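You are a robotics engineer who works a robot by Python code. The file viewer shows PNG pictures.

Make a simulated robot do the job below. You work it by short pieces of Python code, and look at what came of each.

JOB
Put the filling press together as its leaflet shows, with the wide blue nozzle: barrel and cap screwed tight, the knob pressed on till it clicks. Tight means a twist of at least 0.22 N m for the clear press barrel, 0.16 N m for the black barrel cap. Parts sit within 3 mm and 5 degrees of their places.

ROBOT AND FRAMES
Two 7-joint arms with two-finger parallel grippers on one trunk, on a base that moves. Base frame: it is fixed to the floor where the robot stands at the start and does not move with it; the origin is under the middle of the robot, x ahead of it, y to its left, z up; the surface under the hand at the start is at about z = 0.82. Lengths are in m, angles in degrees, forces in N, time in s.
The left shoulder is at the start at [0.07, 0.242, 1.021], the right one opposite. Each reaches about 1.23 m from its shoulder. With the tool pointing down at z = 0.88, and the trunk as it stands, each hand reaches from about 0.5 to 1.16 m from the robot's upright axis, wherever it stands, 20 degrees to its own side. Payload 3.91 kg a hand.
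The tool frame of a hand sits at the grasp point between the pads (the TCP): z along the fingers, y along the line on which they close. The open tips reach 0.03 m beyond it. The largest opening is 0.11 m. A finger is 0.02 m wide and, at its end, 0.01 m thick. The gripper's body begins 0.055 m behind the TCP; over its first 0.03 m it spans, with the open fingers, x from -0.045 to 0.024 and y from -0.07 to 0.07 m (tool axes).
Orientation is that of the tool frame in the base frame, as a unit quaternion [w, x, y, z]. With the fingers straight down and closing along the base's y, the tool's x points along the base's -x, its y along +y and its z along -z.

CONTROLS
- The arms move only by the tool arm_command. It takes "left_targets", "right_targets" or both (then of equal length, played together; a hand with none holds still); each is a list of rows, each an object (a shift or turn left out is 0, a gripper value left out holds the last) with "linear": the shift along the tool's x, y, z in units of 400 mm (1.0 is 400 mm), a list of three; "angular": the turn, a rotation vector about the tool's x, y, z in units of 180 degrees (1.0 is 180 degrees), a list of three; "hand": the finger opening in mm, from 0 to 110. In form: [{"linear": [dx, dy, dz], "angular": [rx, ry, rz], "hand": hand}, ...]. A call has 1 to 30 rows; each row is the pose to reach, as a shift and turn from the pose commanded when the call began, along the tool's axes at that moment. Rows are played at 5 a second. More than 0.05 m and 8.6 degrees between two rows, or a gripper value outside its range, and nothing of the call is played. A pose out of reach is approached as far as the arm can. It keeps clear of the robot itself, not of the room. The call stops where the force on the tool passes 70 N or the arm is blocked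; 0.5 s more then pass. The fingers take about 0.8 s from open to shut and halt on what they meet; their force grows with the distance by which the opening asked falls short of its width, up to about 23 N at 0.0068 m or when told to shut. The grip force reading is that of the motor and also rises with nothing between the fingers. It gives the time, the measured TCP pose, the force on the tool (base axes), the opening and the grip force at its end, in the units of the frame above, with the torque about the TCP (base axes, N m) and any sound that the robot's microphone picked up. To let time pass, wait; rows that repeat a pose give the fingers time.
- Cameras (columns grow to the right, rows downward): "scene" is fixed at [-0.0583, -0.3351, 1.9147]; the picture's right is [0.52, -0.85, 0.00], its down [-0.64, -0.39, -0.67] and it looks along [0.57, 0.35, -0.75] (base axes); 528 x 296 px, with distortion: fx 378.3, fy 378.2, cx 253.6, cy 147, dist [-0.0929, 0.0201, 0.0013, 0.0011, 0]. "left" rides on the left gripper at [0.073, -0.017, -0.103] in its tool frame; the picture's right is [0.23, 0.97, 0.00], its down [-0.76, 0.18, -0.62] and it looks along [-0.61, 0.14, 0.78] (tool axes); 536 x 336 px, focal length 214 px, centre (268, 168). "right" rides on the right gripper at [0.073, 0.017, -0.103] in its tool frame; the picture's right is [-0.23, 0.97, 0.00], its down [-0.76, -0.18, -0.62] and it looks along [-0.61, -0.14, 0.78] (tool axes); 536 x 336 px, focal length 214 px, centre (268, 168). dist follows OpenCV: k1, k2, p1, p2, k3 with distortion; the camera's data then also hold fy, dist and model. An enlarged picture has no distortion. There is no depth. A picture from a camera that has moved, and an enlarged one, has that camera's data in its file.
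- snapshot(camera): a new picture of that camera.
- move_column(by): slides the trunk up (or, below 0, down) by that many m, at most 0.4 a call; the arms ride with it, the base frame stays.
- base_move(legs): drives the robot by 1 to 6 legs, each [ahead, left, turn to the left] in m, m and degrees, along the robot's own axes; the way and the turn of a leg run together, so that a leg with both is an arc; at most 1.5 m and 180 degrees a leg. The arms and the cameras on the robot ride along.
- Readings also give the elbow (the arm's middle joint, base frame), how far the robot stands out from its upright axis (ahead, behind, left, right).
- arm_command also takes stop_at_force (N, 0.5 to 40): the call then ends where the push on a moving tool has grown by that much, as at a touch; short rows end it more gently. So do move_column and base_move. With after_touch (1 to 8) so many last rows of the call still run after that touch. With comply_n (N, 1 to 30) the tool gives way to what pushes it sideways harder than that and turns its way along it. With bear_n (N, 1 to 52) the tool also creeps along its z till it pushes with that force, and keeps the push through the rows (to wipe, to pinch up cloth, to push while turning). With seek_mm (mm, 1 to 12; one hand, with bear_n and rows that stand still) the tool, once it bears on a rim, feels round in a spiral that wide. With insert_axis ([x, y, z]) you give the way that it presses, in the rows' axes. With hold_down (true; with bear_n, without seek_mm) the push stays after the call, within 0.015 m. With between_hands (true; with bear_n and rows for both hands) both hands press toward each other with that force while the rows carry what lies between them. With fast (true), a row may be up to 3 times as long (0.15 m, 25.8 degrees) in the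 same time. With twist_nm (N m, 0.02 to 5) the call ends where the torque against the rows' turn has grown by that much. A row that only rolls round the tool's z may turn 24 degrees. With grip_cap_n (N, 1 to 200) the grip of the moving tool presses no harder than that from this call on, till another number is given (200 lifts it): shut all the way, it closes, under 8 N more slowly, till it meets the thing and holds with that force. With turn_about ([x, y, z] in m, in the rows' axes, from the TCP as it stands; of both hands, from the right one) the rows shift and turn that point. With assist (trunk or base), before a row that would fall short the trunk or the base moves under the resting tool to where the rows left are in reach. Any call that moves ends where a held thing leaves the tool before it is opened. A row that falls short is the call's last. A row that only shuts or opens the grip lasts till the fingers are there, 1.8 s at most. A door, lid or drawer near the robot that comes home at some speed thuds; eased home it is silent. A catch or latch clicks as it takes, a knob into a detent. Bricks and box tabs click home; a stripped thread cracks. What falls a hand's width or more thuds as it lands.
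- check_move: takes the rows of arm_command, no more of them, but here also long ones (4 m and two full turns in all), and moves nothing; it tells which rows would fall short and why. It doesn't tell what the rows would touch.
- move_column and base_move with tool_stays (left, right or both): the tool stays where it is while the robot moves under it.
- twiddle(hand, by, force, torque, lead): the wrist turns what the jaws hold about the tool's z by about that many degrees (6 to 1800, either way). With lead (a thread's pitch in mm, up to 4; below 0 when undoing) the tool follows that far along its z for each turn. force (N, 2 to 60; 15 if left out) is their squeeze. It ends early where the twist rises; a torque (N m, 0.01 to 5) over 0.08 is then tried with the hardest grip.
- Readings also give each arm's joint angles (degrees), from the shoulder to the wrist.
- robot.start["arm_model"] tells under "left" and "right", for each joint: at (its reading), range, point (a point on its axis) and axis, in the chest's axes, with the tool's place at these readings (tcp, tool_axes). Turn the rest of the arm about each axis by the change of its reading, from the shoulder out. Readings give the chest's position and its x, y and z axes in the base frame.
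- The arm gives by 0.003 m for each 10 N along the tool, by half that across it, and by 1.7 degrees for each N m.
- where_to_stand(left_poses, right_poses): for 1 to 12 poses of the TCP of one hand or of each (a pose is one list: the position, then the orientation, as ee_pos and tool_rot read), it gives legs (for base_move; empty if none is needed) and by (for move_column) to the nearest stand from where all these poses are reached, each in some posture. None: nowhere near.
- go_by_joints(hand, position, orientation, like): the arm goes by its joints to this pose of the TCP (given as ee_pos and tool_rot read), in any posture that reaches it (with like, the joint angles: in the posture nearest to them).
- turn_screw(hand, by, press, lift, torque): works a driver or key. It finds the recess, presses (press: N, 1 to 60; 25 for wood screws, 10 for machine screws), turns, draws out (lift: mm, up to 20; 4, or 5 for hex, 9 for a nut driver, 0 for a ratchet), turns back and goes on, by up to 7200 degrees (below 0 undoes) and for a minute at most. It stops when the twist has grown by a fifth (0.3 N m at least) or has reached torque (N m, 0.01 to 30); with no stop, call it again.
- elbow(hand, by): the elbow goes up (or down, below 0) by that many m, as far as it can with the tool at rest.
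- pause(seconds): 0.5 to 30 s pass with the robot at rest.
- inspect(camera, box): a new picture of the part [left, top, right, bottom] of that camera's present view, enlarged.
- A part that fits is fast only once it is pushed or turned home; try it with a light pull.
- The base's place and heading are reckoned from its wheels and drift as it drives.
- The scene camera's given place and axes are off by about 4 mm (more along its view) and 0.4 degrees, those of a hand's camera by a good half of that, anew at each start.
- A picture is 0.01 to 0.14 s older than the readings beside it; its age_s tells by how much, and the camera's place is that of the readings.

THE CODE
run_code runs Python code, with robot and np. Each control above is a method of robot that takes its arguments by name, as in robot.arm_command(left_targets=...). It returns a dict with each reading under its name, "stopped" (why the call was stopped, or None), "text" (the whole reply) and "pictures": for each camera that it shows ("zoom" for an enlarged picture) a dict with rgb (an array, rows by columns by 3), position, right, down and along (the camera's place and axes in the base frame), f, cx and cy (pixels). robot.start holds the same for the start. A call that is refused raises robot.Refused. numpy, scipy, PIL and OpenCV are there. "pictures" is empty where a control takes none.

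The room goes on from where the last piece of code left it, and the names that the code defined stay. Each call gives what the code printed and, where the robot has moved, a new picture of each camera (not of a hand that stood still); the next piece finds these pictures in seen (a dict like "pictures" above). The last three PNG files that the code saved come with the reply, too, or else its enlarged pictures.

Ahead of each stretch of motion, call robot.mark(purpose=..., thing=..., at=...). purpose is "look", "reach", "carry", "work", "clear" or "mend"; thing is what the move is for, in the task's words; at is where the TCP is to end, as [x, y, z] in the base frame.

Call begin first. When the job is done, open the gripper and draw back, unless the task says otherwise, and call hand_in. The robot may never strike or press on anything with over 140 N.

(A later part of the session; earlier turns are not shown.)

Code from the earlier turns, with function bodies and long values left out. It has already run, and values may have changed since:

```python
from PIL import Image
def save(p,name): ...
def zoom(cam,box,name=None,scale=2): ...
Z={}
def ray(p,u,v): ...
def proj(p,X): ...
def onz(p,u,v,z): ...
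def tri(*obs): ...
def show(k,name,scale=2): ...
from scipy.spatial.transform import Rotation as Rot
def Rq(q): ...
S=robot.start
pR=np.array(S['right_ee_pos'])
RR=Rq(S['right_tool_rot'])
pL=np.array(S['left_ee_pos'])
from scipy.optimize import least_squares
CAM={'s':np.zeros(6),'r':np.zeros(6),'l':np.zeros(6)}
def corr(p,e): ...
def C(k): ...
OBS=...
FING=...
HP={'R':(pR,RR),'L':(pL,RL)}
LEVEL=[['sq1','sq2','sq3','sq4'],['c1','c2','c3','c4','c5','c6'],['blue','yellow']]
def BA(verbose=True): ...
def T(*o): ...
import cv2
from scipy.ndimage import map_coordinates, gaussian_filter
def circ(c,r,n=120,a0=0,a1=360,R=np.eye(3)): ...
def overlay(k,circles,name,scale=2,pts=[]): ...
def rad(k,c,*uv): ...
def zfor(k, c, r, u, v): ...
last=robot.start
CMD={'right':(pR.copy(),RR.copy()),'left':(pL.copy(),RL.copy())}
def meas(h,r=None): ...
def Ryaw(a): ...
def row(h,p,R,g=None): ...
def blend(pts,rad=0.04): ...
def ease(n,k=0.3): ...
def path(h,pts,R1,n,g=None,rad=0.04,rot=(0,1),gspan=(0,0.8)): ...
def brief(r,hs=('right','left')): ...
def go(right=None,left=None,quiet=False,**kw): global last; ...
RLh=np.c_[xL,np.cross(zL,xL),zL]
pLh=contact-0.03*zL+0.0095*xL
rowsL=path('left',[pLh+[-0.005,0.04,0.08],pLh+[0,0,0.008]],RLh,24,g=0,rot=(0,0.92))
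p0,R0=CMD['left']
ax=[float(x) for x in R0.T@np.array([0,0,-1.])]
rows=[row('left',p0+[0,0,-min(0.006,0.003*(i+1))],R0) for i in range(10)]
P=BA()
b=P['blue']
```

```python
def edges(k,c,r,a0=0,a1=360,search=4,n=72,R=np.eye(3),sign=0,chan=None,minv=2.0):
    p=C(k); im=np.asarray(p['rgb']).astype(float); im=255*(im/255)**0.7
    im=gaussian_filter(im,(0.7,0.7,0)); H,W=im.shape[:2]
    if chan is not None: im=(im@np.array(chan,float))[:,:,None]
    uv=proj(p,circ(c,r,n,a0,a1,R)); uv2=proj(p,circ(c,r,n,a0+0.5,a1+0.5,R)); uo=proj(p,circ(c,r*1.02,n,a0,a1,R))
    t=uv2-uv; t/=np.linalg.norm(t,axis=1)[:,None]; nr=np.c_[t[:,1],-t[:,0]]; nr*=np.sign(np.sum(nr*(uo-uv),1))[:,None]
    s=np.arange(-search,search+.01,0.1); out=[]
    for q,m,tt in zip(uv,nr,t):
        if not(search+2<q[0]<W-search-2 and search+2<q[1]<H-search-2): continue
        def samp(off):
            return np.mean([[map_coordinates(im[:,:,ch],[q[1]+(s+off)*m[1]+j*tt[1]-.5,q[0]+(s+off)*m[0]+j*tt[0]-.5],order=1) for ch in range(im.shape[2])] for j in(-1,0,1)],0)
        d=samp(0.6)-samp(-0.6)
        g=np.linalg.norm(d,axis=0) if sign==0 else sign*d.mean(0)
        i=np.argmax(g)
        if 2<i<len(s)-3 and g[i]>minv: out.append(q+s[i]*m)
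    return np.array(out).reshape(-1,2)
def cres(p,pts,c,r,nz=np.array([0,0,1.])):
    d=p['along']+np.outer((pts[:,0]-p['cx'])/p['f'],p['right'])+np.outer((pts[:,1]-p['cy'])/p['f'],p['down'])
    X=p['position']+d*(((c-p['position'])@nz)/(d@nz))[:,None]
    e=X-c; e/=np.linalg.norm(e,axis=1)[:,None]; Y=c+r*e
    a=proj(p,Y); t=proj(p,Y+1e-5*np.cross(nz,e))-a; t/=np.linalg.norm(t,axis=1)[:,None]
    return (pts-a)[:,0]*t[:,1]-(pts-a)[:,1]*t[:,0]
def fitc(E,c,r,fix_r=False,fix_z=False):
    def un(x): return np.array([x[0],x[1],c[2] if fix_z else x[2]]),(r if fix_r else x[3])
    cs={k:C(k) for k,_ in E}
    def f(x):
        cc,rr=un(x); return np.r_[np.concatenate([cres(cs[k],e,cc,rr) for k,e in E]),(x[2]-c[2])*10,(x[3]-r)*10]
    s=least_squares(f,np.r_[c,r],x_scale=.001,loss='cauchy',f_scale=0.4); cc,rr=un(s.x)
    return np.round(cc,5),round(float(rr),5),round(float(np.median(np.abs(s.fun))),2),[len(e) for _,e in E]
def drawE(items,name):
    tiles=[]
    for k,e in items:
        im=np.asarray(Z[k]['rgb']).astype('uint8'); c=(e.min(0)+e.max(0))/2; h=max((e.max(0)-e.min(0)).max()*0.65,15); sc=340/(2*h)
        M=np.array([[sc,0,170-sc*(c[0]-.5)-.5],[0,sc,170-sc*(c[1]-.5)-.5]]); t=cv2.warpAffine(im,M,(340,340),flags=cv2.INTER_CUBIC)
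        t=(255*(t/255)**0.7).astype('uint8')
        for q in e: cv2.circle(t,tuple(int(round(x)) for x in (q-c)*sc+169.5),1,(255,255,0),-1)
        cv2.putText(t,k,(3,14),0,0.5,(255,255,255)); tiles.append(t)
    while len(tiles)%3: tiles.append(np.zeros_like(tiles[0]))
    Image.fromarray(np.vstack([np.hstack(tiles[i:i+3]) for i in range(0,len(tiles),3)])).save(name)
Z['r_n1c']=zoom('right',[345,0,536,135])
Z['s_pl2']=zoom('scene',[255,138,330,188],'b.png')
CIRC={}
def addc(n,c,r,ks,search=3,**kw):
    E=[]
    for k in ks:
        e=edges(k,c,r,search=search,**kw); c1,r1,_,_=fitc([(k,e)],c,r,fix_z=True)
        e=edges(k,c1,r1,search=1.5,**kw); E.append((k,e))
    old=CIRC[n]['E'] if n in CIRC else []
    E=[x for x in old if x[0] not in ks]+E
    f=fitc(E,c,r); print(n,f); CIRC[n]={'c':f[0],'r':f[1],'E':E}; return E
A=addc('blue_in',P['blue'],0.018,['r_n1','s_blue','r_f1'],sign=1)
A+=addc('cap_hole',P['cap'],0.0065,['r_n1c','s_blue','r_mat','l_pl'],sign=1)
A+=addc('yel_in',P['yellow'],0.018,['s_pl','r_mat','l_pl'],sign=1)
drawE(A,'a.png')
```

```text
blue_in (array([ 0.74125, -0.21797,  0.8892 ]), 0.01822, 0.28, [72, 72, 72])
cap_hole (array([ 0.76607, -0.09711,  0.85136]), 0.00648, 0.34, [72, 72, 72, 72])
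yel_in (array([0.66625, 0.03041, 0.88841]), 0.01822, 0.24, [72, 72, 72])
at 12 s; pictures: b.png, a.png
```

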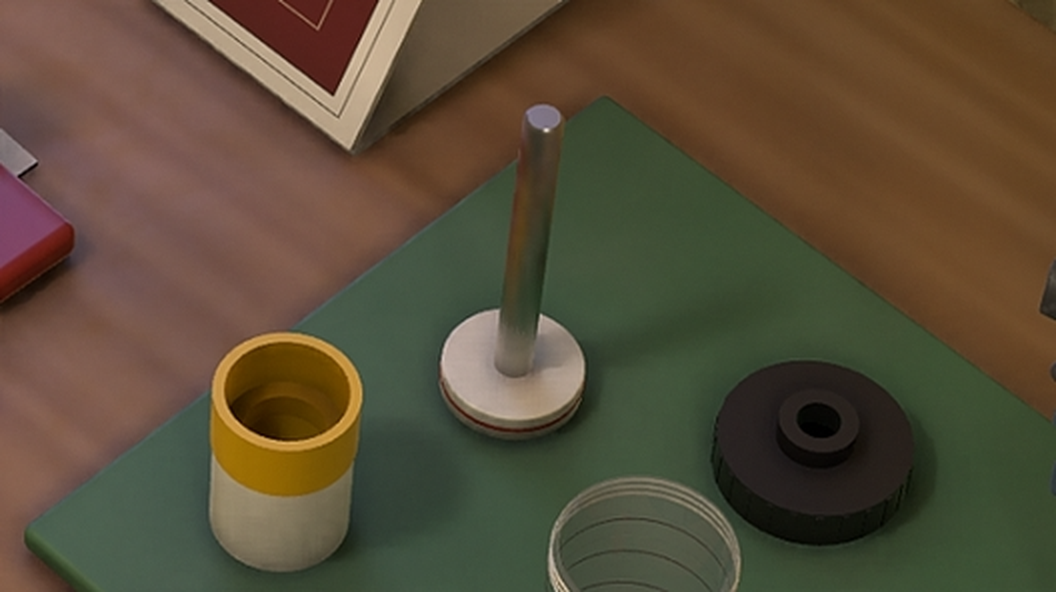

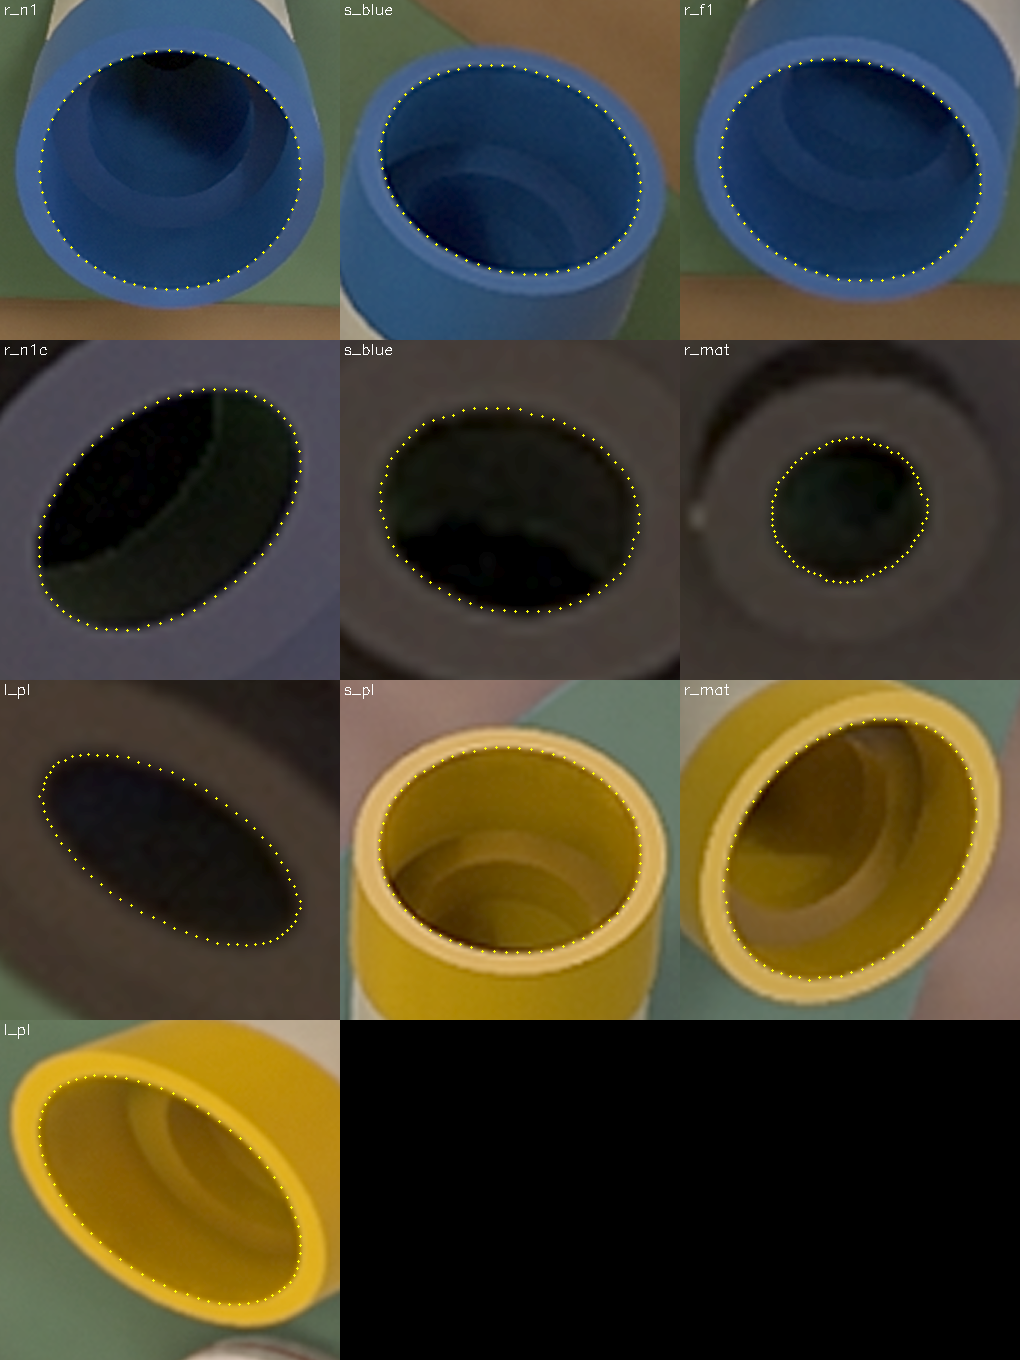

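```python
def c2obs(n):
    o=[]
    for k,e in CIRC[n]['E']:
        c1,r1,_,_=fitc([(k,e)],CIRC[n]['c'],CIRC[n]['r'],fix_z=True); u,v=2*proj(C(k),c1)[0]; o.append((k,u,v)); print('  ',n,k,c1,r1)
    return o
OBS['blue']=c2obs('blue_in');OBS['cap']=c2obs('cap_hole');OBS['yellow']=c2obs('yel_in')
OBS['rodtop']=[('s_pl2',544,117),('l_pl',164,582)]
def BA(verbose=True):
    names=list(OBS)
    X0=np.concatenate([tri(*[(C(k),u/2,v/2) for k,u,v in OBS[n]])[0] for n in names])
    key=lambda k:(k[0],)+tuple(np.round(Z[k]['position'],4))
    poses=sorted({key(k) for n in names for k,_,_ in OBS[n] if k[0]!='s'}); NP=len(poses); o=21+6*NP
    def res(x):
        cam={'s':x[0:6],'r':x[6:12],'l':x[12:18]};w,tz,ho=x[18:21];D=dict(zip(poses,x[21:o].reshape(-1,6)));P=dict(zip(names,x[o:].reshape(-1,3)))
        cc={}
        def g(k,d=True):
            if (k,d) not in cc: cc[k,d]=corr(Z[k],cam[k[0]]+(D.get(key(k),0) if d else 0))
            return cc[k,d]
        r=[]
        for n in names:
            for k,u,v in OBS[n]: r+=list((2*proj(g(k),P[n])[0]-[u,v])/1.3)
        for k,h,sx,sy,u,v in FING:
            p,R=HP[h]; r+=list((2*proj(g(k,False),p+R@np.array([sx*w,sy*ho,tz]))[0]-[u,v])/2.0)
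        for L in LEVEL:
            zs=np.array([P[n][2] for n in L]); r+=list((zs-zs.mean())/0.0004)
        r+=list((P['rodtop']-P['disc'])[:2]/0.0005)
        r+=list(cam['s']/np.r_[.003,.003,.008,[np.radians(.3)]*3])
        for c in 'rl': r+=list(cam[c]/np.r_[.002,.002,.005,[np.radians(.25)]*3])
        for d in D.values(): r+=list(d/np.r_[[.0003]*3,[np.radians(.08)]*3])
        r+=[(w-0.0095)/0.001,(tz-0.03)/0.001,(ho-0.055)/0.0005]
        return np.array(r)
    s=least_squares(res,np.r_[CAM['s'],CAM['r'],CAM['l'],0.0095,0.03,0.055,np.zeros(6*NP),X0],x_scale=0.001,loss='soft_l1',max_nfev=25)
    x=s.x
    CAM.update({'s':x[0:6],'r':x[6:12],'l':x[12:18]})
    P=dict(zip(names,x[o:].reshape(-1,3)))
    sd=np.sqrt(np.diag(np.linalg.inv(s.jac.T@s.jac)))
    if verbose:
        for i,c in enumerate('srl'): print(c,np.round(CAM[c][:3]*1000,1),np.round(np.degrees(CAM[c][3:]),2),'sd',np.round(sd[6*i:6*i+3]*1000,1))
        print(x[18:21],'rms',np.sqrt(np.mean(s.fun**2)),'max',np.abs(s.fun).max())
        for i,n in enumerate(names):
            if n[0]!='c' or n.startswith('cap'): print(n,np.round(P[n],4),np.round(sd[o+3*i:o+3+3*i]*1000,1))
    return P
P=BA()
print(CMD['right'][0],meas('right')[0])
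print('collar bottom',zfor('r_n1',P['blue'],0.0218,526,298),zfor('s_blue',P['blue'],0.0218,690,411))
print('ring',T(('s_stand',473,171),('l_stand',457,433)))
```

```text
blue_in r_n1 [ 0.74119 -0.21794  0.8892 ] 0.01821
   blue_in s_blue [ 0.74139 -0.21815  0.8892 ] 0.01826
   blue_in r_f1 [ 0.74252 -0.21802  0.8892 ] 0.01819
   blue_in r_n1c [ 0.74559 -0.11774  0.8892 ] 0.00528
   blue_in s_blue [ 0.62499 -0.14209  0.8892 ] 0.11335
   blue_in r_mat [ 0.74546 -0.09776  0.8892 ] 0.00573
   blue_in l_pl [ 0.83082 -0.14374  0.8892 ] 0.12359
   blue_in s_pl [0.66537 0.03028 0.8892 ] 0.01827
   blue_in r_mat [0.66589 0.02999 0.8892 ] 0.01816
   blue_in l_pl [0.66611 0.03097 0.8892 ] 0.01816
   cap_hole r_n1c [ 0.76496 -0.0971   0.85136] 0.00659
   cap_hole s_blue [ 0.76588 -0.09712  0.85136] 0.00656
   cap_hole r_mat [ 0.76649 -0.09732  0.85136] 0.00637
   cap_hole l_pl [ 0.7664  -0.09718  0.85136] 0.00636
   yel_in s_pl [0.66593 0.03056 0.88841] 0.01829
   yel_in r_mat [0.66614 0.0303  0.88841] 0.0182
   yel_in l_pl [0.66654 0.03032 0.88841] 0.01821
s [-1.7  3.5  4.2] [ 0.33  0.11 -0.45] sd [2.5 3.  2.3]
r [ 1.3 -0.9 -1.5] [-0.36 -0.17  0.14] sd [0.5 1.3 1.8]
l [0.7 1.4 3.1] [ 0.01  0.18 -0.22] sd [0.6 1.3 1.8]
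[0.00949928 0.02746081 0.05578311] rms 76.64104705517953 max 565.155628815575
blue [ 0.858  -0.1502  0.712 ] [8.4 6.2 7.4]
cap [ 0.768  -0.0977  0.8563] [1.2 0.7 2.4]
barrel [ 0.6392 -0.0945  0.9352] [1.2 0.9 2.9]
knob [ 0.58   -0.1755  0.86  ] [1.1 0.7 2.5]
yellow [0.6673 0.0298 0.8921] [0.9 0.7 2.3]
disc [ 0.7467 -0.0064  0.844 ] [1.  0.7 2.4]
sq1 [0.6144 0.1948 0.8391] [0.8 0.7 2.2]
sq2 [0.6379 0.275  0.8396] [0.9 0.8 2.3]
sq3 [0.7186 0.2518 0.8395] [1.  0.8 2.3]
sq4 [0.6943 0.171  0.8394] [1.  0.9 2.3]
rodtop [ 0.7466 -0.0063  0.958 ] [1.  0.7 2.3]
[ 0.74213622 -0.21792195  0.94      ] [ 0.74   -0.2182  0.9413]
collar bottom 0.4917 0.6836
ring (array([0.6646, 0.2223, 0.9184]), array([0.0007, 0.0007]))
at 12 s; pictures: none, as the robot has not moved
```

```python
CIRC['blue_in']['E']=CIRC['blue_in']['E'][:3]; OBS['blue']=OBS['blue'][:3]
P=BA()
print('collar bottom',zfor('r_n1',P['blue'],0.0218,526,298),zfor('s_blue',P['blue'],0.0218,690,411))
print('ring',T(('s_stand',473,171),('l_stand',457,433)))
print(fitc(CIRC['blue_in']['E'][:1],P['blue'],0.01822,fix_r=True),fitc(CIRC['blue_in']['E'][:1],P['blue'],0.01822,fix_z=True))
```

```text
s [-0.2  0.4  9.3] [ 0.05  0.01 -0.19] sd [1.7 1.9 1.3]
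r [ 1.  -1.7  2.7] [ 0.13 -0.1   0.24] sd [0.4 0.6 0.8]
l [ 0.2 -0.4  6.9] [ 0.12  0.31 -0.11] sd [0.4 0.6 0.8]
[0.00939334 0.03036355 0.05520459] rms 0.4436932737666884 max 1.3794550095911424
blue [ 0.742  -0.2181  0.8882] [0.6 0.4 0.9]
cap [ 0.7656 -0.0972  0.8512] [0.6 0.5 0.9]
barrel [ 0.6389 -0.0935  0.9297] [0.9 0.5 1.6]
knob [ 0.5786 -0.1744  0.8553] [0.7 0.5 1.3]
yellow [0.666  0.0304 0.8882] [0.5 0.4 0.8]
disc [ 0.745  -0.0059  0.8393] [0.6 0.5 0.9]
sq1 [0.6133 0.1952 0.8354] [0.5 0.5 0.7]
sq2 [0.637  0.2753 0.8358] [0.6 0.6 0.8]
sq3 [0.7174 0.2517 0.8357] [0.5 0.5 0.7]
sq4 [0.6928 0.1715 0.8356] [0.6 0.6 0.8]
rodtop [ 0.7452 -0.0059  0.9532] [0.6 0.4 0.8]
collar bottom 0.8655 0.8668
ring (array([0.6646, 0.2229, 0.9137]), array([0.0005, 0.0005]))
(array([ 0.7414 , -0.21797,  0.88864]), 0.01822, 0.08, [72]) (array([ 0.74162, -0.21802,  0.88819]), 0.01827, 0.08, [72])
at 12 s; pictures: none, as the robot has not moved
```

```python
def sync(h='right'): CMD[h]=meas(h)
sync()
tgt=np.array([0.7417,-0.218,0.9088])
rows=path('right',[tgt],Ryaw(0),5,g=56)
r=go(right=rows)
p0,R0=CMD['right']
if np.linalg.norm(meas('right')[0]-tgt)<0.0015:
    r=go(right=[row('right',p0,R0,0)]*2)
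Z['r_n2']=zoom('right',[170,60,370,185],'a.png'); POSE={'n2':meas('right')}
```

```text
t 12.9 stopped: None
right [ 0.7436 -0.2204  0.9091] z-axis [-0.002  0.002 -1.   ] yaw 0.1 F [-0.2, 0.0, 0.3] T [-0.03, -0.02, 0.03] w 0.0573 g 0.1 
   J [94.8, 49.2, -87.0, 108.0, -85.0, 95.1, -120.9] elbow [0.4518, -0.6267, 1.0554]
left [0.6569 0.2937 0.8623] z-axis [ 0.1234 -0.8459 -0.5189] yaw 97.7 F [0.7, 0.5, 20.1] T [-0.44, -0.08, -0.01] w 0.0 g 18.0 
   J [-50.5, 110.7, 36.6, 118.3, 158.5, -37.2, 97.4] elbow [0.2505, 0.7402, 1.1308]
  | right joints allow a turn about the tool's z of: [290.0, -50.0]
  | chest position: [0.0064, 0.001, 1.0204]
at 13 s; pictures: scene, right, a.png
```

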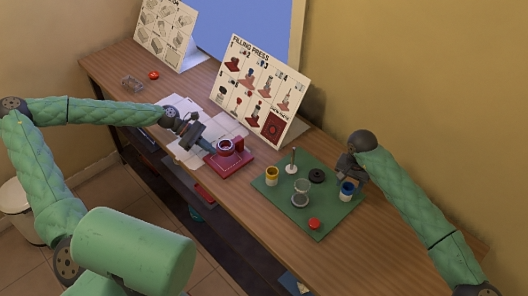

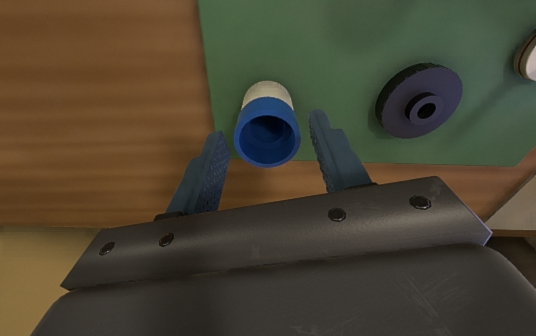

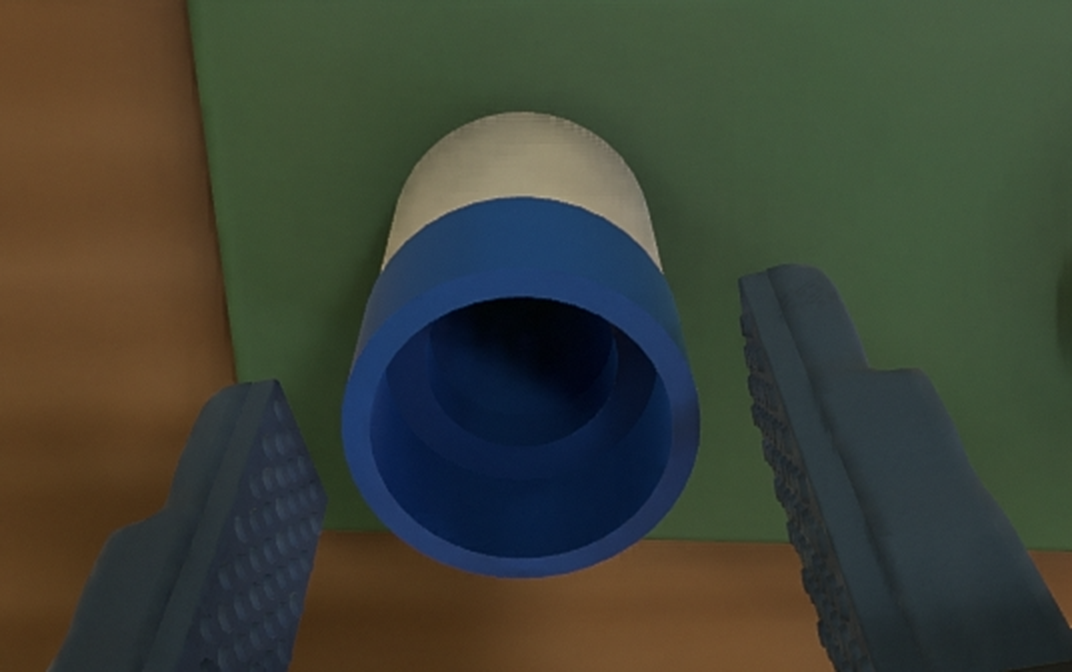

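```python
s=robot.snapshot(camera='right'); print(s['text'],list(s.keys()))
sp=S['pictures']['right']
CT=RR.T@(np.array(sp['position'])-pR); CB=RR.T@np.c_[sp['right'],sp['down'],sp['along']]
print(CT,CB)
def tool_from(p):
    B=np.c_[p['right'],p['down'],p['along']]; R=B@np.linalg.inv(CB); u,_,vt=np.linalg.svd(R);R=u@vt
    return np.array(p['position'])-R@CT,R
for k,p in (('n1',Z['r_n1']),('n1w',Z['r_n1w']),('n1c',Z['r_n1c']),('last',last['pictures']['right']),('n2',Z['r_n2']),('seen',seen['right']),('snap',s['pictures']['right'])):
    pp,R=tool_from(p); print(k,np.round(pp,4),np.round(R[:,2],4),p['age_s'])
Z['r_n2b']=zoom('right',[170,60,370,185])
for k in('r_n2','r_n2b'):
    e=edges(k,P['blue'],0.01822,search=6,sign=1); f=fitc([(k,e)],P['blue'],0.01822,fix_r=True); print(f,fitc([(k,e)],P['blue'],0.01822,fix_z=True), f[0]-tool_from(Z[k])[0])
```

```text
taken ['stopped', 'text', 'taken', 'pictures']
[ 0.07140489  0.01629511 -0.10239019] [[-0.2267986  -0.76065303 -0.60816367]
 [ 0.9738986  -0.17844697 -0.14013633]
 [-0.0019014  -0.62406691  0.78136707]]
Traceback (most recent call last):
  File "code19", line 8, in <module>
    for k,p in (('n1',Z['r_n1']),('n1w',Z['r_n1w']),('n1c',Z['r_n1c']),('last',last['pictures']['right']),('n2',Z['r_n2']),('seen',seen['right']),('snap',s['pictures']['right'])):
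                                                                               ~~~~~~~~~~~~~~~~^^^^^^^^^
KeyError: 'right'
at 13 s; pictures: none, as the robot has not moved
```

```python
CT=np.array([0.073,0.017,-0.103])
al=np.array([-0.073,-0.017,0.0]); al/=np.linalg.norm(al); rt=np.array([al[1],-al[0],0]); th=np.arccos(0.7815)
a_=al*np.sin(th)+np.array([0,0,np.cos(th)]); CB=np.c_[rt,np.cross(a_,rt),a_]; print(CB)
for k,p in (('start',sp),('n1',Z['r_n1']),('n1w',Z['r_n1w']),('n1c',Z['r_n1c']),('n2',Z['r_n2']),('seen',seen['right']),('snap',s['pictures']['right'])):
    pp,R=tool_from(p); print(k,p['position'],np.round(pp,4),np.round(R[:,2],4),np.round(R[1,0],4),p['age_s'])
Z['r_n2b']=zoom('right',[170,60,370,185])
for k in('r_n2','r_n2b'):
    e=edges(k,P['blue'],0.01822,search=6,sign=1); f=fitc([(k,e)],P['blue'],0.01822,fix_r=True); print(f,fitc([(k,e)],P['blue'],0.01822,fix_z=True), f[0]-tool_from(Z[k])[0])
print(last.keys())
```

```text
[[-0.22680784 -0.76113374 -0.60764598]
 [ 0.97393953 -0.17725032 -0.1415066 ]
 [ 0.         -0.62390524  0.7815    ]]
start [ 0.5581 -0.1027  1.2291] [ 0.631  -0.1197  1.126 ] [-1.3e-03 -2.0e-04 -1.0e+00] 0.0 0.025
n1 [ 0.6675 -0.2019  1.0446] [ 0.74   -0.2186  0.9412] [-0.0048  0.0024 -1.    ] -0.0006 0.037
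n1w [ 0.6675 -0.2019  1.0446] [ 0.74   -0.2186  0.9412] [-0.0048  0.0024 -1.    ] -0.0006 0.037
n1c [ 0.6675 -0.2019  1.0446] [ 0.74   -0.2186  0.9412] [-0.0048  0.0024 -1.    ] -0.0006 0.037
n2 [ 0.6717 -0.2017  1.0111] [ 0.7442 -0.2185  0.9077] [-0.0052  0.0011 -1.    ] -0.0012 0.037
seen [ 0.6717 -0.2017  1.0111] [ 0.7442 -0.2185  0.9077] [-0.0052  0.0011 -1.    ] -0.0012 0.037
snap [ 0.6717 -0.2017  1.0111] [ 0.7442 -0.2185  0.9077] [-0.0052  0.0011 -1.    ] -0.0012 0.037
(array([ 0.74263, -0.21781,  0.88805]), 0.01822, 0.09, [72]) (array([ 0.74255, -0.21779,  0.88819]), 0.0182, 0.09, [72]) [-0.00154892  0.0006961  -0.01965096]
(array([ 0.74261, -0.21781,  0.88808]), 0.01822, 0.08, [72]) (array([ 0.74255, -0.21779,  0.88819]), 0.0182, 0.08, [72]) [-0.00156892  0.0006961  -0.01962096]
dict_keys(['stopped', 'text', 'time_s', 'left_ee_pos', 'left_tool_rot', 'left_ft_force', 'left_still pressing with', 'left_wrist_torque', 'left_width', 'left_gripper_force', 'left_joint angles', 'left_elbow', 'right_ee_pos', 'right_tool_rot', 'right_ft_force', 'right_wrist_torque', 'right_width', 'right_gripper_force', 'right_joint angles', 'right_elbow', "right joints allow a turn about the tool's z of", 'trunk travel left (down, up)', 'robot x, y, heading', 'stands out', 'chest position', 'chest axes', 'pictures'])
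at 13 s; pictures: 045_zoom.png
```

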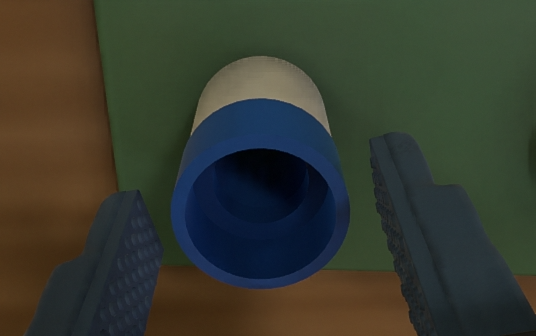

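```python
def tool_from(p,h='r'):
    ct,cb=CT,CB
    if h=='l':
        M=np.diag([1,-1,1.]); ct=M@CT; cb=M@CB@np.diag([-1,1,1.])
    B=np.c_[p['right'],p['down'],p['along']]; R=B@cb.T; u,_,vt=np.linalg.svd(R);R=u@vt
    return np.array(p['position'])-R@ct,R
HP={'R':(pR+[-0.0004,-0.0008,0.0005],Ryaw(0)),'L':((pL+tool_from(Z['l_f1'],'l')[0])/2,Ryaw(0))}
def BA(verbose=True):
    names=list(OBS)
    X0=np.concatenate([tri(*[(C(k),u/2,v/2) for k,u,v in OBS[n]])[0] for n in names])
    key=lambda k:(k[0],)+tuple(np.round(Z[k]['position'],4))
    poses=sorted({key(k) for n in names for k,_,_ in OBS[n] if k[0]!='s'}); NP=len(poses); o=21+6*NP
    TF={f[0]:tool_from(Z[f[0]],f[0][0]) for f in FING if f[0][0]!='s'}
    def res(x):
        cam={'s':x[0:6],'r':x[6:12],'l':x[12:18]};w,tz,ho=x[18:21];D=dict(zip(poses,x[21:o].reshape(-1,6)));P=dict(zip(names,x[o:].reshape(-1,3)))
        cc={}
        def g(k,d=True):
            if (k,d) not in cc: cc[k,d]=corr(Z[k],cam[k[0]]+(D.get(key(k),0) if d else 0))
            return cc[k,d]
        r=[]
        for n in names:
            for k,u,v in OBS[n]: r+=list((2*proj(g(k),P[n])[0]-[u,v])/1.3)
        for k,h,sx,sy,u,v in FING:
            p,R=HP[h] if k[0]=='s' else TF[k]; r+=list((2*proj(g(k,False),p+R@np.array([sx*w,sy*ho,tz]))[0]-[u,v])/(4. if k[0]=='s' else 1.5))
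        for L in LEVEL:
            zs=np.array([P[n][2] for n in L]); r+=list((zs-zs.mean())/0.0004)
        r+=list((P['rodtop']-P['disc'])[:2]/0.0005)
        r+=list(cam['s']/np.r_[.003,.003,.008,[np.radians(.3)]*3])
        for c in 'rl': r+=list(cam[c]/np.r_[.002,.002,.005,[np.radians(.25)]*3])
        for d in D.values(): r+=list(d/np.r_[[.0009]*3,[np.radians(.12)]*3])
        r+=[(w-0.0095)/0.001,(tz-0.03)/0.001,(ho-0.055)/0.0005]
        return np.array(r)
    s=least_squares(res,np.r_[CAM['s'],CAM['r'],CAM['l'],0.0095,0.03,0.055,np.zeros(6*NP),X0],x_scale=0.001,loss='soft_l1',max_nfev=25)
    x=s.x
    CAM.update({'s':x[0:6],'r':x[6:12],'l':x[12:18]})
    P=dict(zip(names,x[o:].reshape(-1,3)))
    sd=np.sqrt(np.diag(np.linalg.inv(s.jac.T@s.jac)))
    if verbose:
        for i,c in enumerate('srl'): print(c,np.round(CAM[c][:3]*1000,1),np.round(np.degrees(CAM[c][3:]),2),'sd',np.round(sd[6*i:6*i+3]*1000,1))
        print(x[18:21],'rms',np.sqrt(np.mean(s.fun**2)),'max',np.abs(s.fun).max())
        for i,n in enumerate(names):
            if n[0]!='c' or n.startswith('cap'): print(n,np.round(P[n],4),np.round(sd[o+3*i:o+3+3*i]*1000,1))
    return P
CIRC['blue_in']['E'].append(('r_n2',edges('r_n2',P['blue'],0.01822,search=6,sign=1)))
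OBS['blue']=c2obs('blue_in')
P=BA()
def intool(k,X):
    p,R=tool_from(Z[k]); return R.T@(np.array(X)-p)
f=fitc(CIRC['blue_in']['E'][-1:],P['blue'],0.01822,fix_r=True); print(f,np.round(intool('r_n2',f[0])*1000,2))
print('ring',T(('s_stand',473,171),('l_stand',457,433)), last['left_still pressing with'])
```

```text
blue_in r_n1 [ 0.74113 -0.21791  0.8892 ] 0.01815
   blue_in s_blue [ 0.74106 -0.21817  0.8892 ] 0.01825
   blue_in r_f1 [ 0.74183 -0.21772  0.8892 ] 0.01814
   blue_in r_n2 [ 0.74196 -0.21765  0.8892 ] 0.01804
s [-0.2  0.1  7.1] [ 0.06  0.02 -0.3 ] sd [2.  2.1 1.9]
r [ 0.7 -0.2  3.2] [ 0.16 -0.02  0.21] sd [0.4 0.7 1.1]
l [ 1.3 -0.4  6.6] [ 0.07  0.22 -0.21] sd [0.5 0.6 1. ]
[0.00941368 0.02980093 0.05541079] rms 0.3861826992199667 max 1.756182645195679
blue [ 0.7434 -0.2185  0.8883] [0.9 0.6 1.2]
cap [ 0.7665 -0.0975  0.8519] [0.9 0.6 1.3]
barrel [ 0.64   -0.0939  0.9297] [1.  0.6 1.8]
knob [ 0.5797 -0.175   0.8552] [0.8 0.6 1.5]
yellow [0.6667 0.0302 0.8884] [0.7 0.6 1.1]
disc [ 0.7458 -0.0061  0.8398] [0.8 0.6 1.3]
sq1 [0.6135 0.1952 0.8356] [0.7 0.6 1.1]
sq2 [0.6372 0.2755 0.836 ] [0.8 0.7 1.2]
sq3 [0.7174 0.2518 0.836 ] [0.8 0.6 1.1]
sq4 [0.6933 0.1714 0.8358] [0.8 0.7 1.2]
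rodtop [ 0.746  -0.006   0.9538] [0.8 0.6 1.2]
(array([ 0.74404, -0.21822,  0.88854]), 0.01822, 0.09, [72]) [ 0.04  0.27 19.16]
ring (array([0.665 , 0.2232, 0.9136]), array([0.0006, 0.0006])) 20
at 13 s; pictures: none, as the robot has not moved
```

```python
CMD['right']=(np.array([0.7434,-0.2186,0.908]),CMD['right'][1])
p0,R0=CMD['right']
r=go(right=[row('right',p0+[0,0,0.0007],R0,0)]*2)
Z['r_n3']=zoom('right',[170,60,370,185])
ring=np.array([0.665,0.2232,0.9136])
if 0.038<r['right_width']<0.046:
    robot.mark(purpose="carry",thing="wide blue nozzle",at=[0.665,0.2232,0.946])
    p0,R0=CMD['right']
    r=go(right=path('right',[p0+[0,0,0.075]],Ryaw(0),7))
Z['r_n4']=zoom('right',[170,60,370,185],'a.png')
Z['s_n4']=zoom('scene',[310,155,385,210],'b.png')
def held(k,z,r_,**kw):
    p,R=tool_from(Z[k]); c=p+R@np.array([0,0,z]); e=edges(k,c,r_,search=kw.pop('search',7),**kw); f=fitc([(k,e)],c,r_,fix_r=True)
    e=edges(k,f[0],r_,search=2,**kw); f=fitc([(k,e)],f[0],r_,fix_r=True); return np.round(intool(k,f[0])*1000,2),f[2:],e
for k in('r_n3','r_n4'): print(held(k,0.02,0.01822,sign=1)[:2])
```

```text
t 13.9 stopped: None
right [ 0.7424 -0.2197  0.9093] z-axis [ 0.002  0.004 -1.   ] yaw 0.1 F [0.7, 0.4, 0.0] T [0.04, -0.05, -0.04] w 0.0422 g 22.4 
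   J [94.8, 49.3, -86.9, 108.2, -85.1, 95.0, -120.9] elbow [0.4504, -0.6313, 1.0567]
left [0.6569 0.2937 0.8623] z-axis [ 0.1234 -0.8459 -0.5189] yaw 97.7 F [-0.5, 0.5, 19.9] T [-0.39, -0.08, -0.02] w 0.0 g 18.6 
   J [-50.5, 110.7, 36.6, 118.3, 158.5, -37.2, 97.4] elbow [0.2505, 0.7402, 1.1308]
  | right joints allow a turn about the tool's z of: [290.0, -50.0]
  | chest position: [0.0064, 0.001, 1.0204]
t 15.7 stopped: None
right [ 0.7431 -0.2184  0.985 ] z-axis [ 0.002  0.004 -1.   ] yaw 0.1 F [0.1, -0.2, -0.4] T [-0.01, 0.01, 0.01] w 0.0422 g 22.8 
   J [99.3, 48.4, -84.6, 106.3, -80.7, 99.7, -121.1] elbow [0.4524, -0.622, 1.0887]
left [0.6569 0.2937 0.8623] z-axis [ 0.1234 -0.8459 -0.5189] yaw 97.7 F [-0.4, -0.4, 19.4] T [-0.39, -0.08, -0.04] w 0.0 g 18.3 
   J [-50.5, 110.7, 36.6, 118.3, 158.6, -37.2, 97.4] elbow [0.2505, 0.7402, 1.1308]
  | right joints allow a turn about the tool's z of: [290.0, -50.0]
  | chest position: [0.0064, 0.0011, 1.0201]
(array([-0.22, -0.03, 20.39]), (0.11, [68]))
(array([-0.07, -0.03, 21.14]), (0.1, [66]))
at 16 s; pictures: scene, right, a.png, b.png
```

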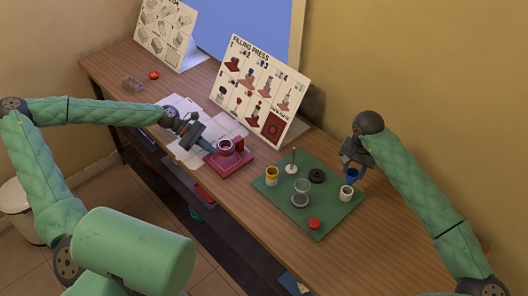

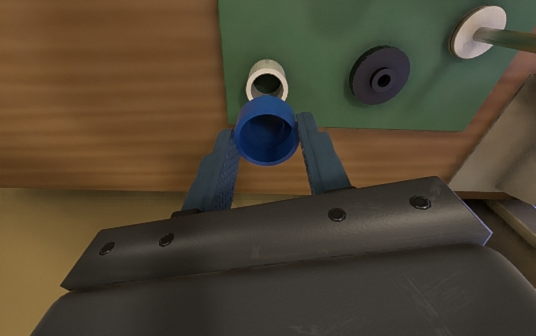

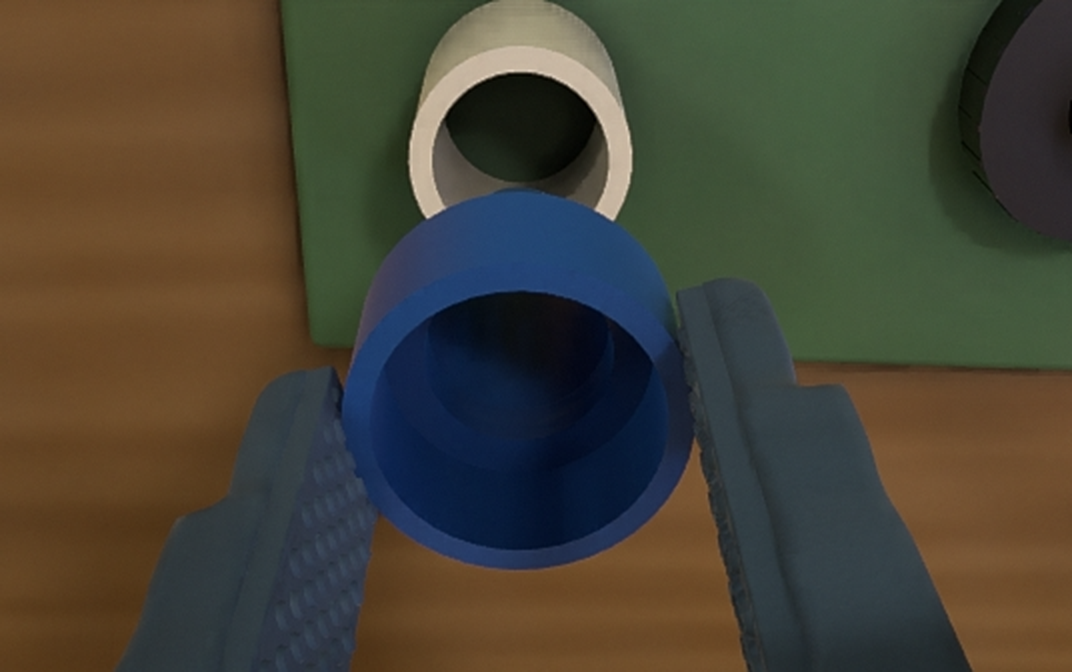

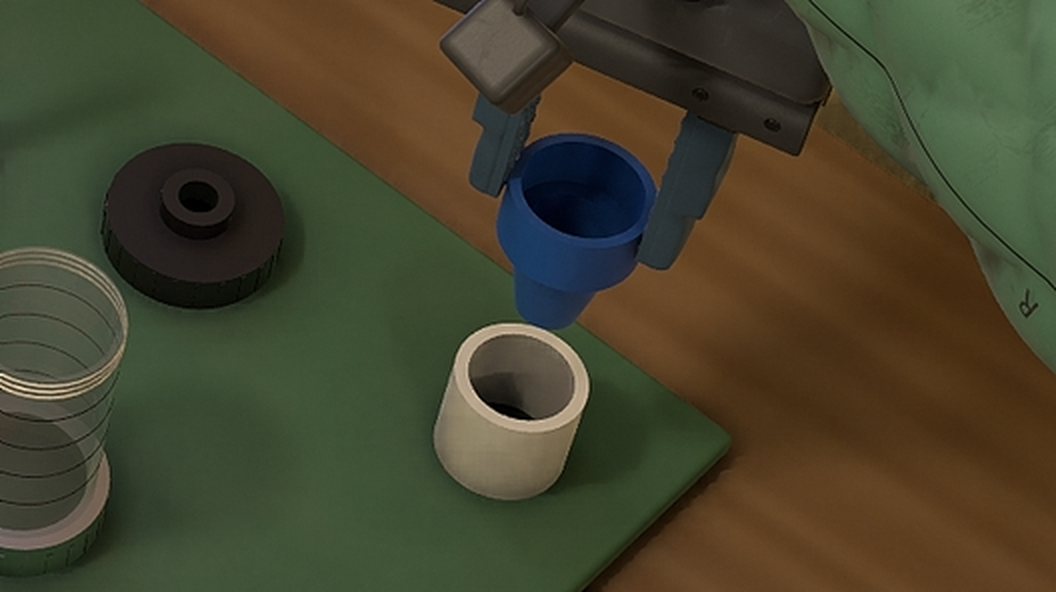

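```python
p0,R0=CMD['right']; CMD['right']=(p0,Rot.from_rotvec([0.0025,0,0]).as_matrix()@R0)
rows=path('right',[[0.73,-0.2,1.06],[0.665,0.2232,1.06],[0.665,0.2232,1.02]],Ryaw(0),16,rad=[0.06,0.04])
print(robot.check_move(right_targets=rows)['text'])
for z in (0.946,1.0,1.1,1.15,1.18):
    print(z,robot.check_move(right_targets=[row('right',[0.7,-0.1,max(z,1.06)],Ryaw(0)),row('right',[0.665,0.2232,max(z,1.06)],Ryaw(0)),row('right',[0.665,0.2232,z],Ryaw(0))])['text'])
```

```text
every row is in reach
0.946 every row is in reach
1.0 every row is in reach
1.1 every row is in reach
1.15 every row is in reach
1.18 every row is in reach
at 16 s; pictures: scene
```

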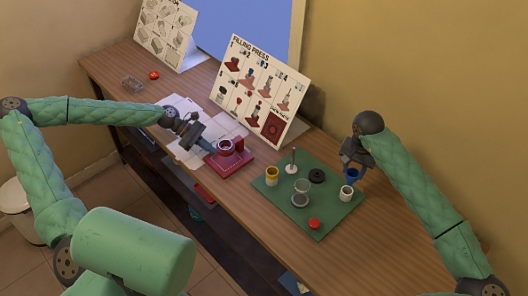

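```python
r=go(right=rows)
Z['r_n5']=zoom('right',[170,30,370,155],'a.png')
Z['s_n5']=zoom('scene',[190,110,270,170],'b.png')
Z['r_n5h']=zoom('right',[170,60,370,185])
print(held('r_n5h',0.021,0.01822,sign=1)[:2]); print(CMD['right'][0],tool_from(Z['r_n5']))
```

```text
t 19.3 stopped: None
right [0.6646 0.2235 1.0184] z-axis [ 0.    -0.002 -1.   ] yaw -0.0 F [-1.1, -0.5, -0.7] T [0.02, -0.02, -0.03] w 0.0422 g 22.9 
   J [104.3, 7.2, -85.2, 92.8, -75.8, 95.6, -93.1] elbow [0.5908, -0.2743, 1.159]
left [0.6575 0.2938 0.8623] z-axis [ 0.1234 -0.8459 -0.5189] yaw 97.7 F [-0.3, -0.1, 19.2] T [-0.43, -0.07, 0.0] w 0.0 g 18.8 
   J [-50.2, 111.0, 36.5, 118.5, 158.4, -36.9, 97.8] elbow [0.2545, 0.7399, 1.1336]
  | right joints allow a turn about the tool's z of: [300.0, -80.0]
  | chest position: [0.0082, 0.0045, 1.0188]
(array([-0.13, -0.05, 21.22]), (0.1, [72]))
[0.665  0.2232 1.02  ] (array([0.66595581, 0.22362031, 1.01876128]), array([[-0.9999976 ,  0.00190174, -0.00108432],
       [ 0.00190427,  0.99999546, -0.00233744],
       [ 0.00107987, -0.0023395 , -0.99999668]]))
at 19 s; pictures: scene, right, a.png, b.png
```

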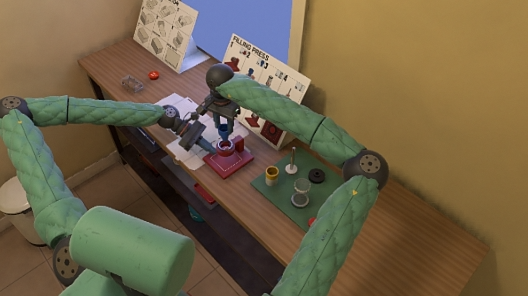

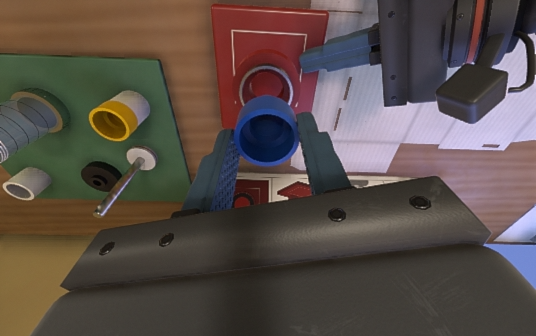

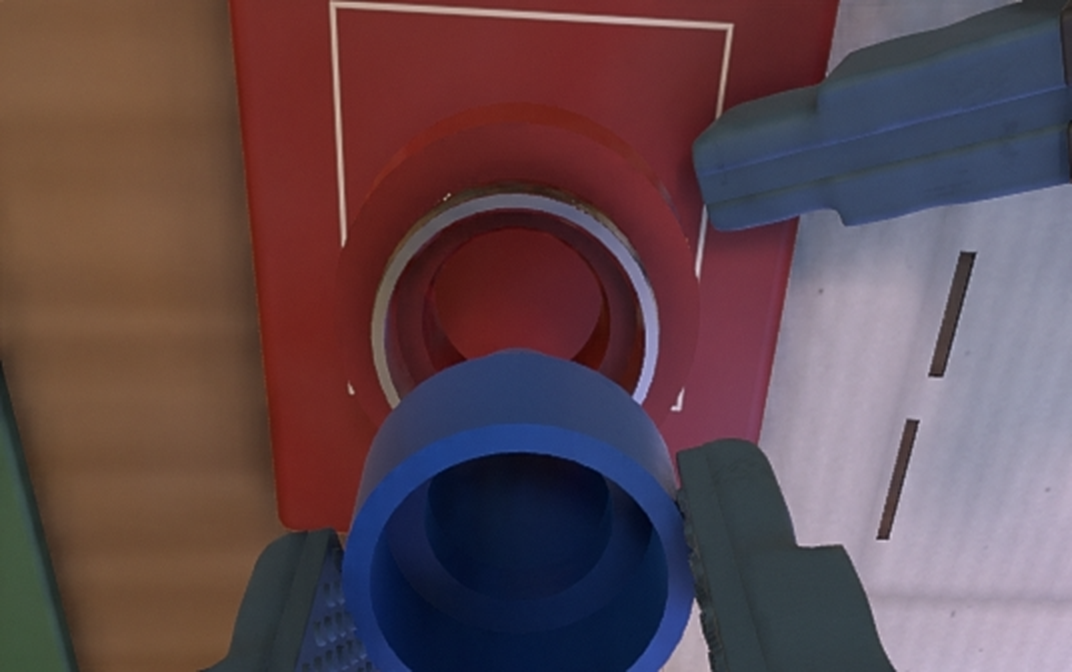

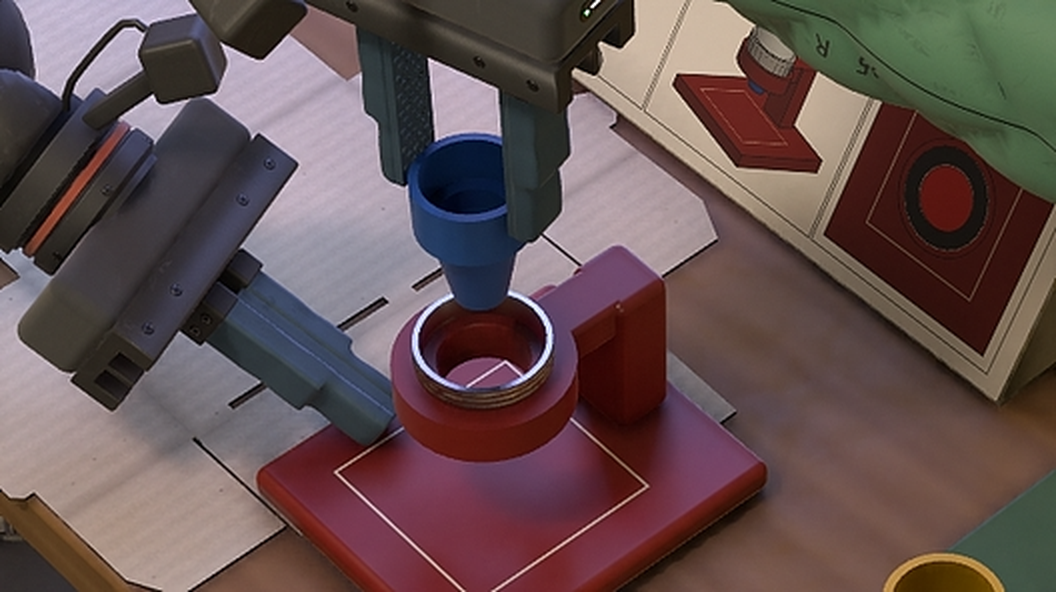

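```python
Z['r_n5m']=zoom('right',[0,85,200,225],'b.png')
G=[0,.5,.5]
def grab(k,c,r_,a0=0,a1=360,search=4,**kw):
    e=edges(k,c,r_,a0,a1,search=search,**kw); c1,r1,_,_=fitc([(k,e)],c,r_,fix_z=True); return (k,edges(k,c1,r1,a0,a1,search=1.8,**kw))
E=[grab('r_n5',ring,0.0228,55,275,sign=1,chan=G),grab('s_stand',ring,0.0228,sign=1,chan=G),grab('s_n5',ring,0.0228,70,350,sign=1,chan=G),grab('l_stand',ring,0.0228,-25,230,sign=1,chan=G),grab('l_hold2',ring,0.0228,70,185,sign=1,chan=G,search=7)]
f=fitc(E,ring,0.0228);print(f); CIRC['ring_in']={'c':f[0],'r':f[1],'E':E}
OBS['ring']=c2obs('ring_in')[:4]
Eo=[grab('r_n5',ring,0.0255,55,275,sign=-1,chan=G,search=2.5),grab('s_stand',ring,0.0255,sign=-1,chan=G,search=2.5)]
print(fitc(Eo,ring,0.0255))
OBS['sq1'].append(('r_n5',333,5));OBS['sq2'].append(('r_n5',730,26));OBS['sq3'].append(('r_n5',679,409))
CIRC['yel_in']['E'].append(grab('r_n5m',P['yellow'],0.0182,sign=1));CIRC['cap_hole']['E'].append(grab('r_n5m',P['cap'],0.0065,sign=1,search=2.5))
OBS['yellow']=c2obs('yel_in');OBS['cap']=c2obs('cap_hole')
drawE(E+Eo+[CIRC['yel_in']['E'][-1],CIRC['cap_hole']['E'][-1]],'a.png')
P=BA()
ring=P['ring']
for kw in(dict(fix_z=True),dict(fix_r=True)):
    f=fitc(E[:1],ring,CIRC['ring_in']['r'],**kw);print(f,np.round(intool('r_n5',f[0])*1000,2))
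e=grab('s_n5',np.array([0.665,0.2232,0.998]),0.0182,20,230,sign=1);print('nozzle in scene',fitc([e],np.array([0.665,0.2232,0.998]),0.01822,fix_r=True,fix_z=True),fitc(E[2:3],ring,0.0228,fix_z=True))
```

```text
(array([0.66506, 0.22263, 0.91498]), 0.02324, 0.23, [72, 72, 64, 69, 36])
   ring_in r_n5 [0.66503 0.22262 0.91498] 0.02322
   ring_in s_stand [0.66507 0.22263 0.91498] 0.0233
   ring_in s_n5 [0.66506 0.22279 0.91498] 0.02321
   ring_in l_stand [0.66566 0.22149 0.91498] 0.02307
   ring_in l_hold2 [0.66041 0.22864 0.91498] 0.0181
(array([0.66513, 0.22262, 0.91495]), 0.02554, 0.18, [65, 72])
   yel_in s_pl [0.66653 0.03041 0.88841] 0.01832
   yel_in r_mat [0.66737 0.03046 0.88841] 0.01823
   yel_in l_pl [0.66744 0.02921 0.88841] 0.01831
   yel_in r_n5m [0.66666 0.03088 0.88841] 0.01827
   cap_hole r_n1c [ 0.76654 -0.09723  0.85136] 0.0066
   cap_hole s_blue [ 0.76687 -0.09741  0.85136] 0.00657
   cap_hole r_mat [ 0.76748 -0.09722  0.85136] 0.00636
   cap_hole l_pl [ 0.76819 -0.09946  0.85136] 0.00641
   cap_hole r_n5m [ 0.76655 -0.0965   0.85136] 0.00642
s [0.1 0.  7.1] [ 0.06  0.01 -0.29] sd [2.  2.1 1.9]
r [ 0.8 -0.4  3. ] [ 0.09 -0.05  0.22] sd [0.4 0.6 1. ]
l [ 1.3 -0.4  6.5] [ 0.07  0.23 -0.22] sd [0.5 0.6 1. ]
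[0.00941677 0.02974605 0.05542853] rms 0.3866670901597129 max 1.8064565558903496
blue [ 0.7434 -0.2184  0.8884] [0.8 0.6 1.2]
cap [ 0.7666 -0.0975  0.8518] [0.8 0.6 1.2]
barrel [ 0.6399 -0.0939  0.9299] [1.  0.6 1.8]
knob [ 0.5797 -0.175   0.8553] [0.8 0.6 1.5]
yellow [0.6667 0.0303 0.8884] [0.6 0.5 1.1]
disc [ 0.7459 -0.006   0.8397] [0.8 0.6 1.2]
sq1 [0.6137 0.1952 0.8356] [0.6 0.5 1.1]
sq2 [0.6369 0.2754 0.8362] [0.7 0.6 1.2]
sq3 [0.7175 0.252  0.8361] [0.7 0.6 1.1]
sq4 [0.6933 0.1715 0.8359] [0.8 0.7 1.2]
rodtop [ 0.746  -0.006   0.9538] [0.7 0.5 1.1]
ring [0.6648 0.2224 0.9156] [0.7 0.5 1.2]
(array([0.66489, 0.22264, 0.91563]), 0.02315, 0.12, [72]) [  0.95  -0.74 103.13]
(array([0.66514, 0.22257, 0.91488]), 0.02324, 0.12, [72]) [  0.7   -0.81 103.88]
nozzle in scene (array([0.66549, 0.22271, 0.998  ]), 0.01822, 0.06, [70]) (array([0.66466, 0.22251, 0.91563]), 0.02319, 0.11, [64])
at 19 s; pictures: b.png, a.png
```

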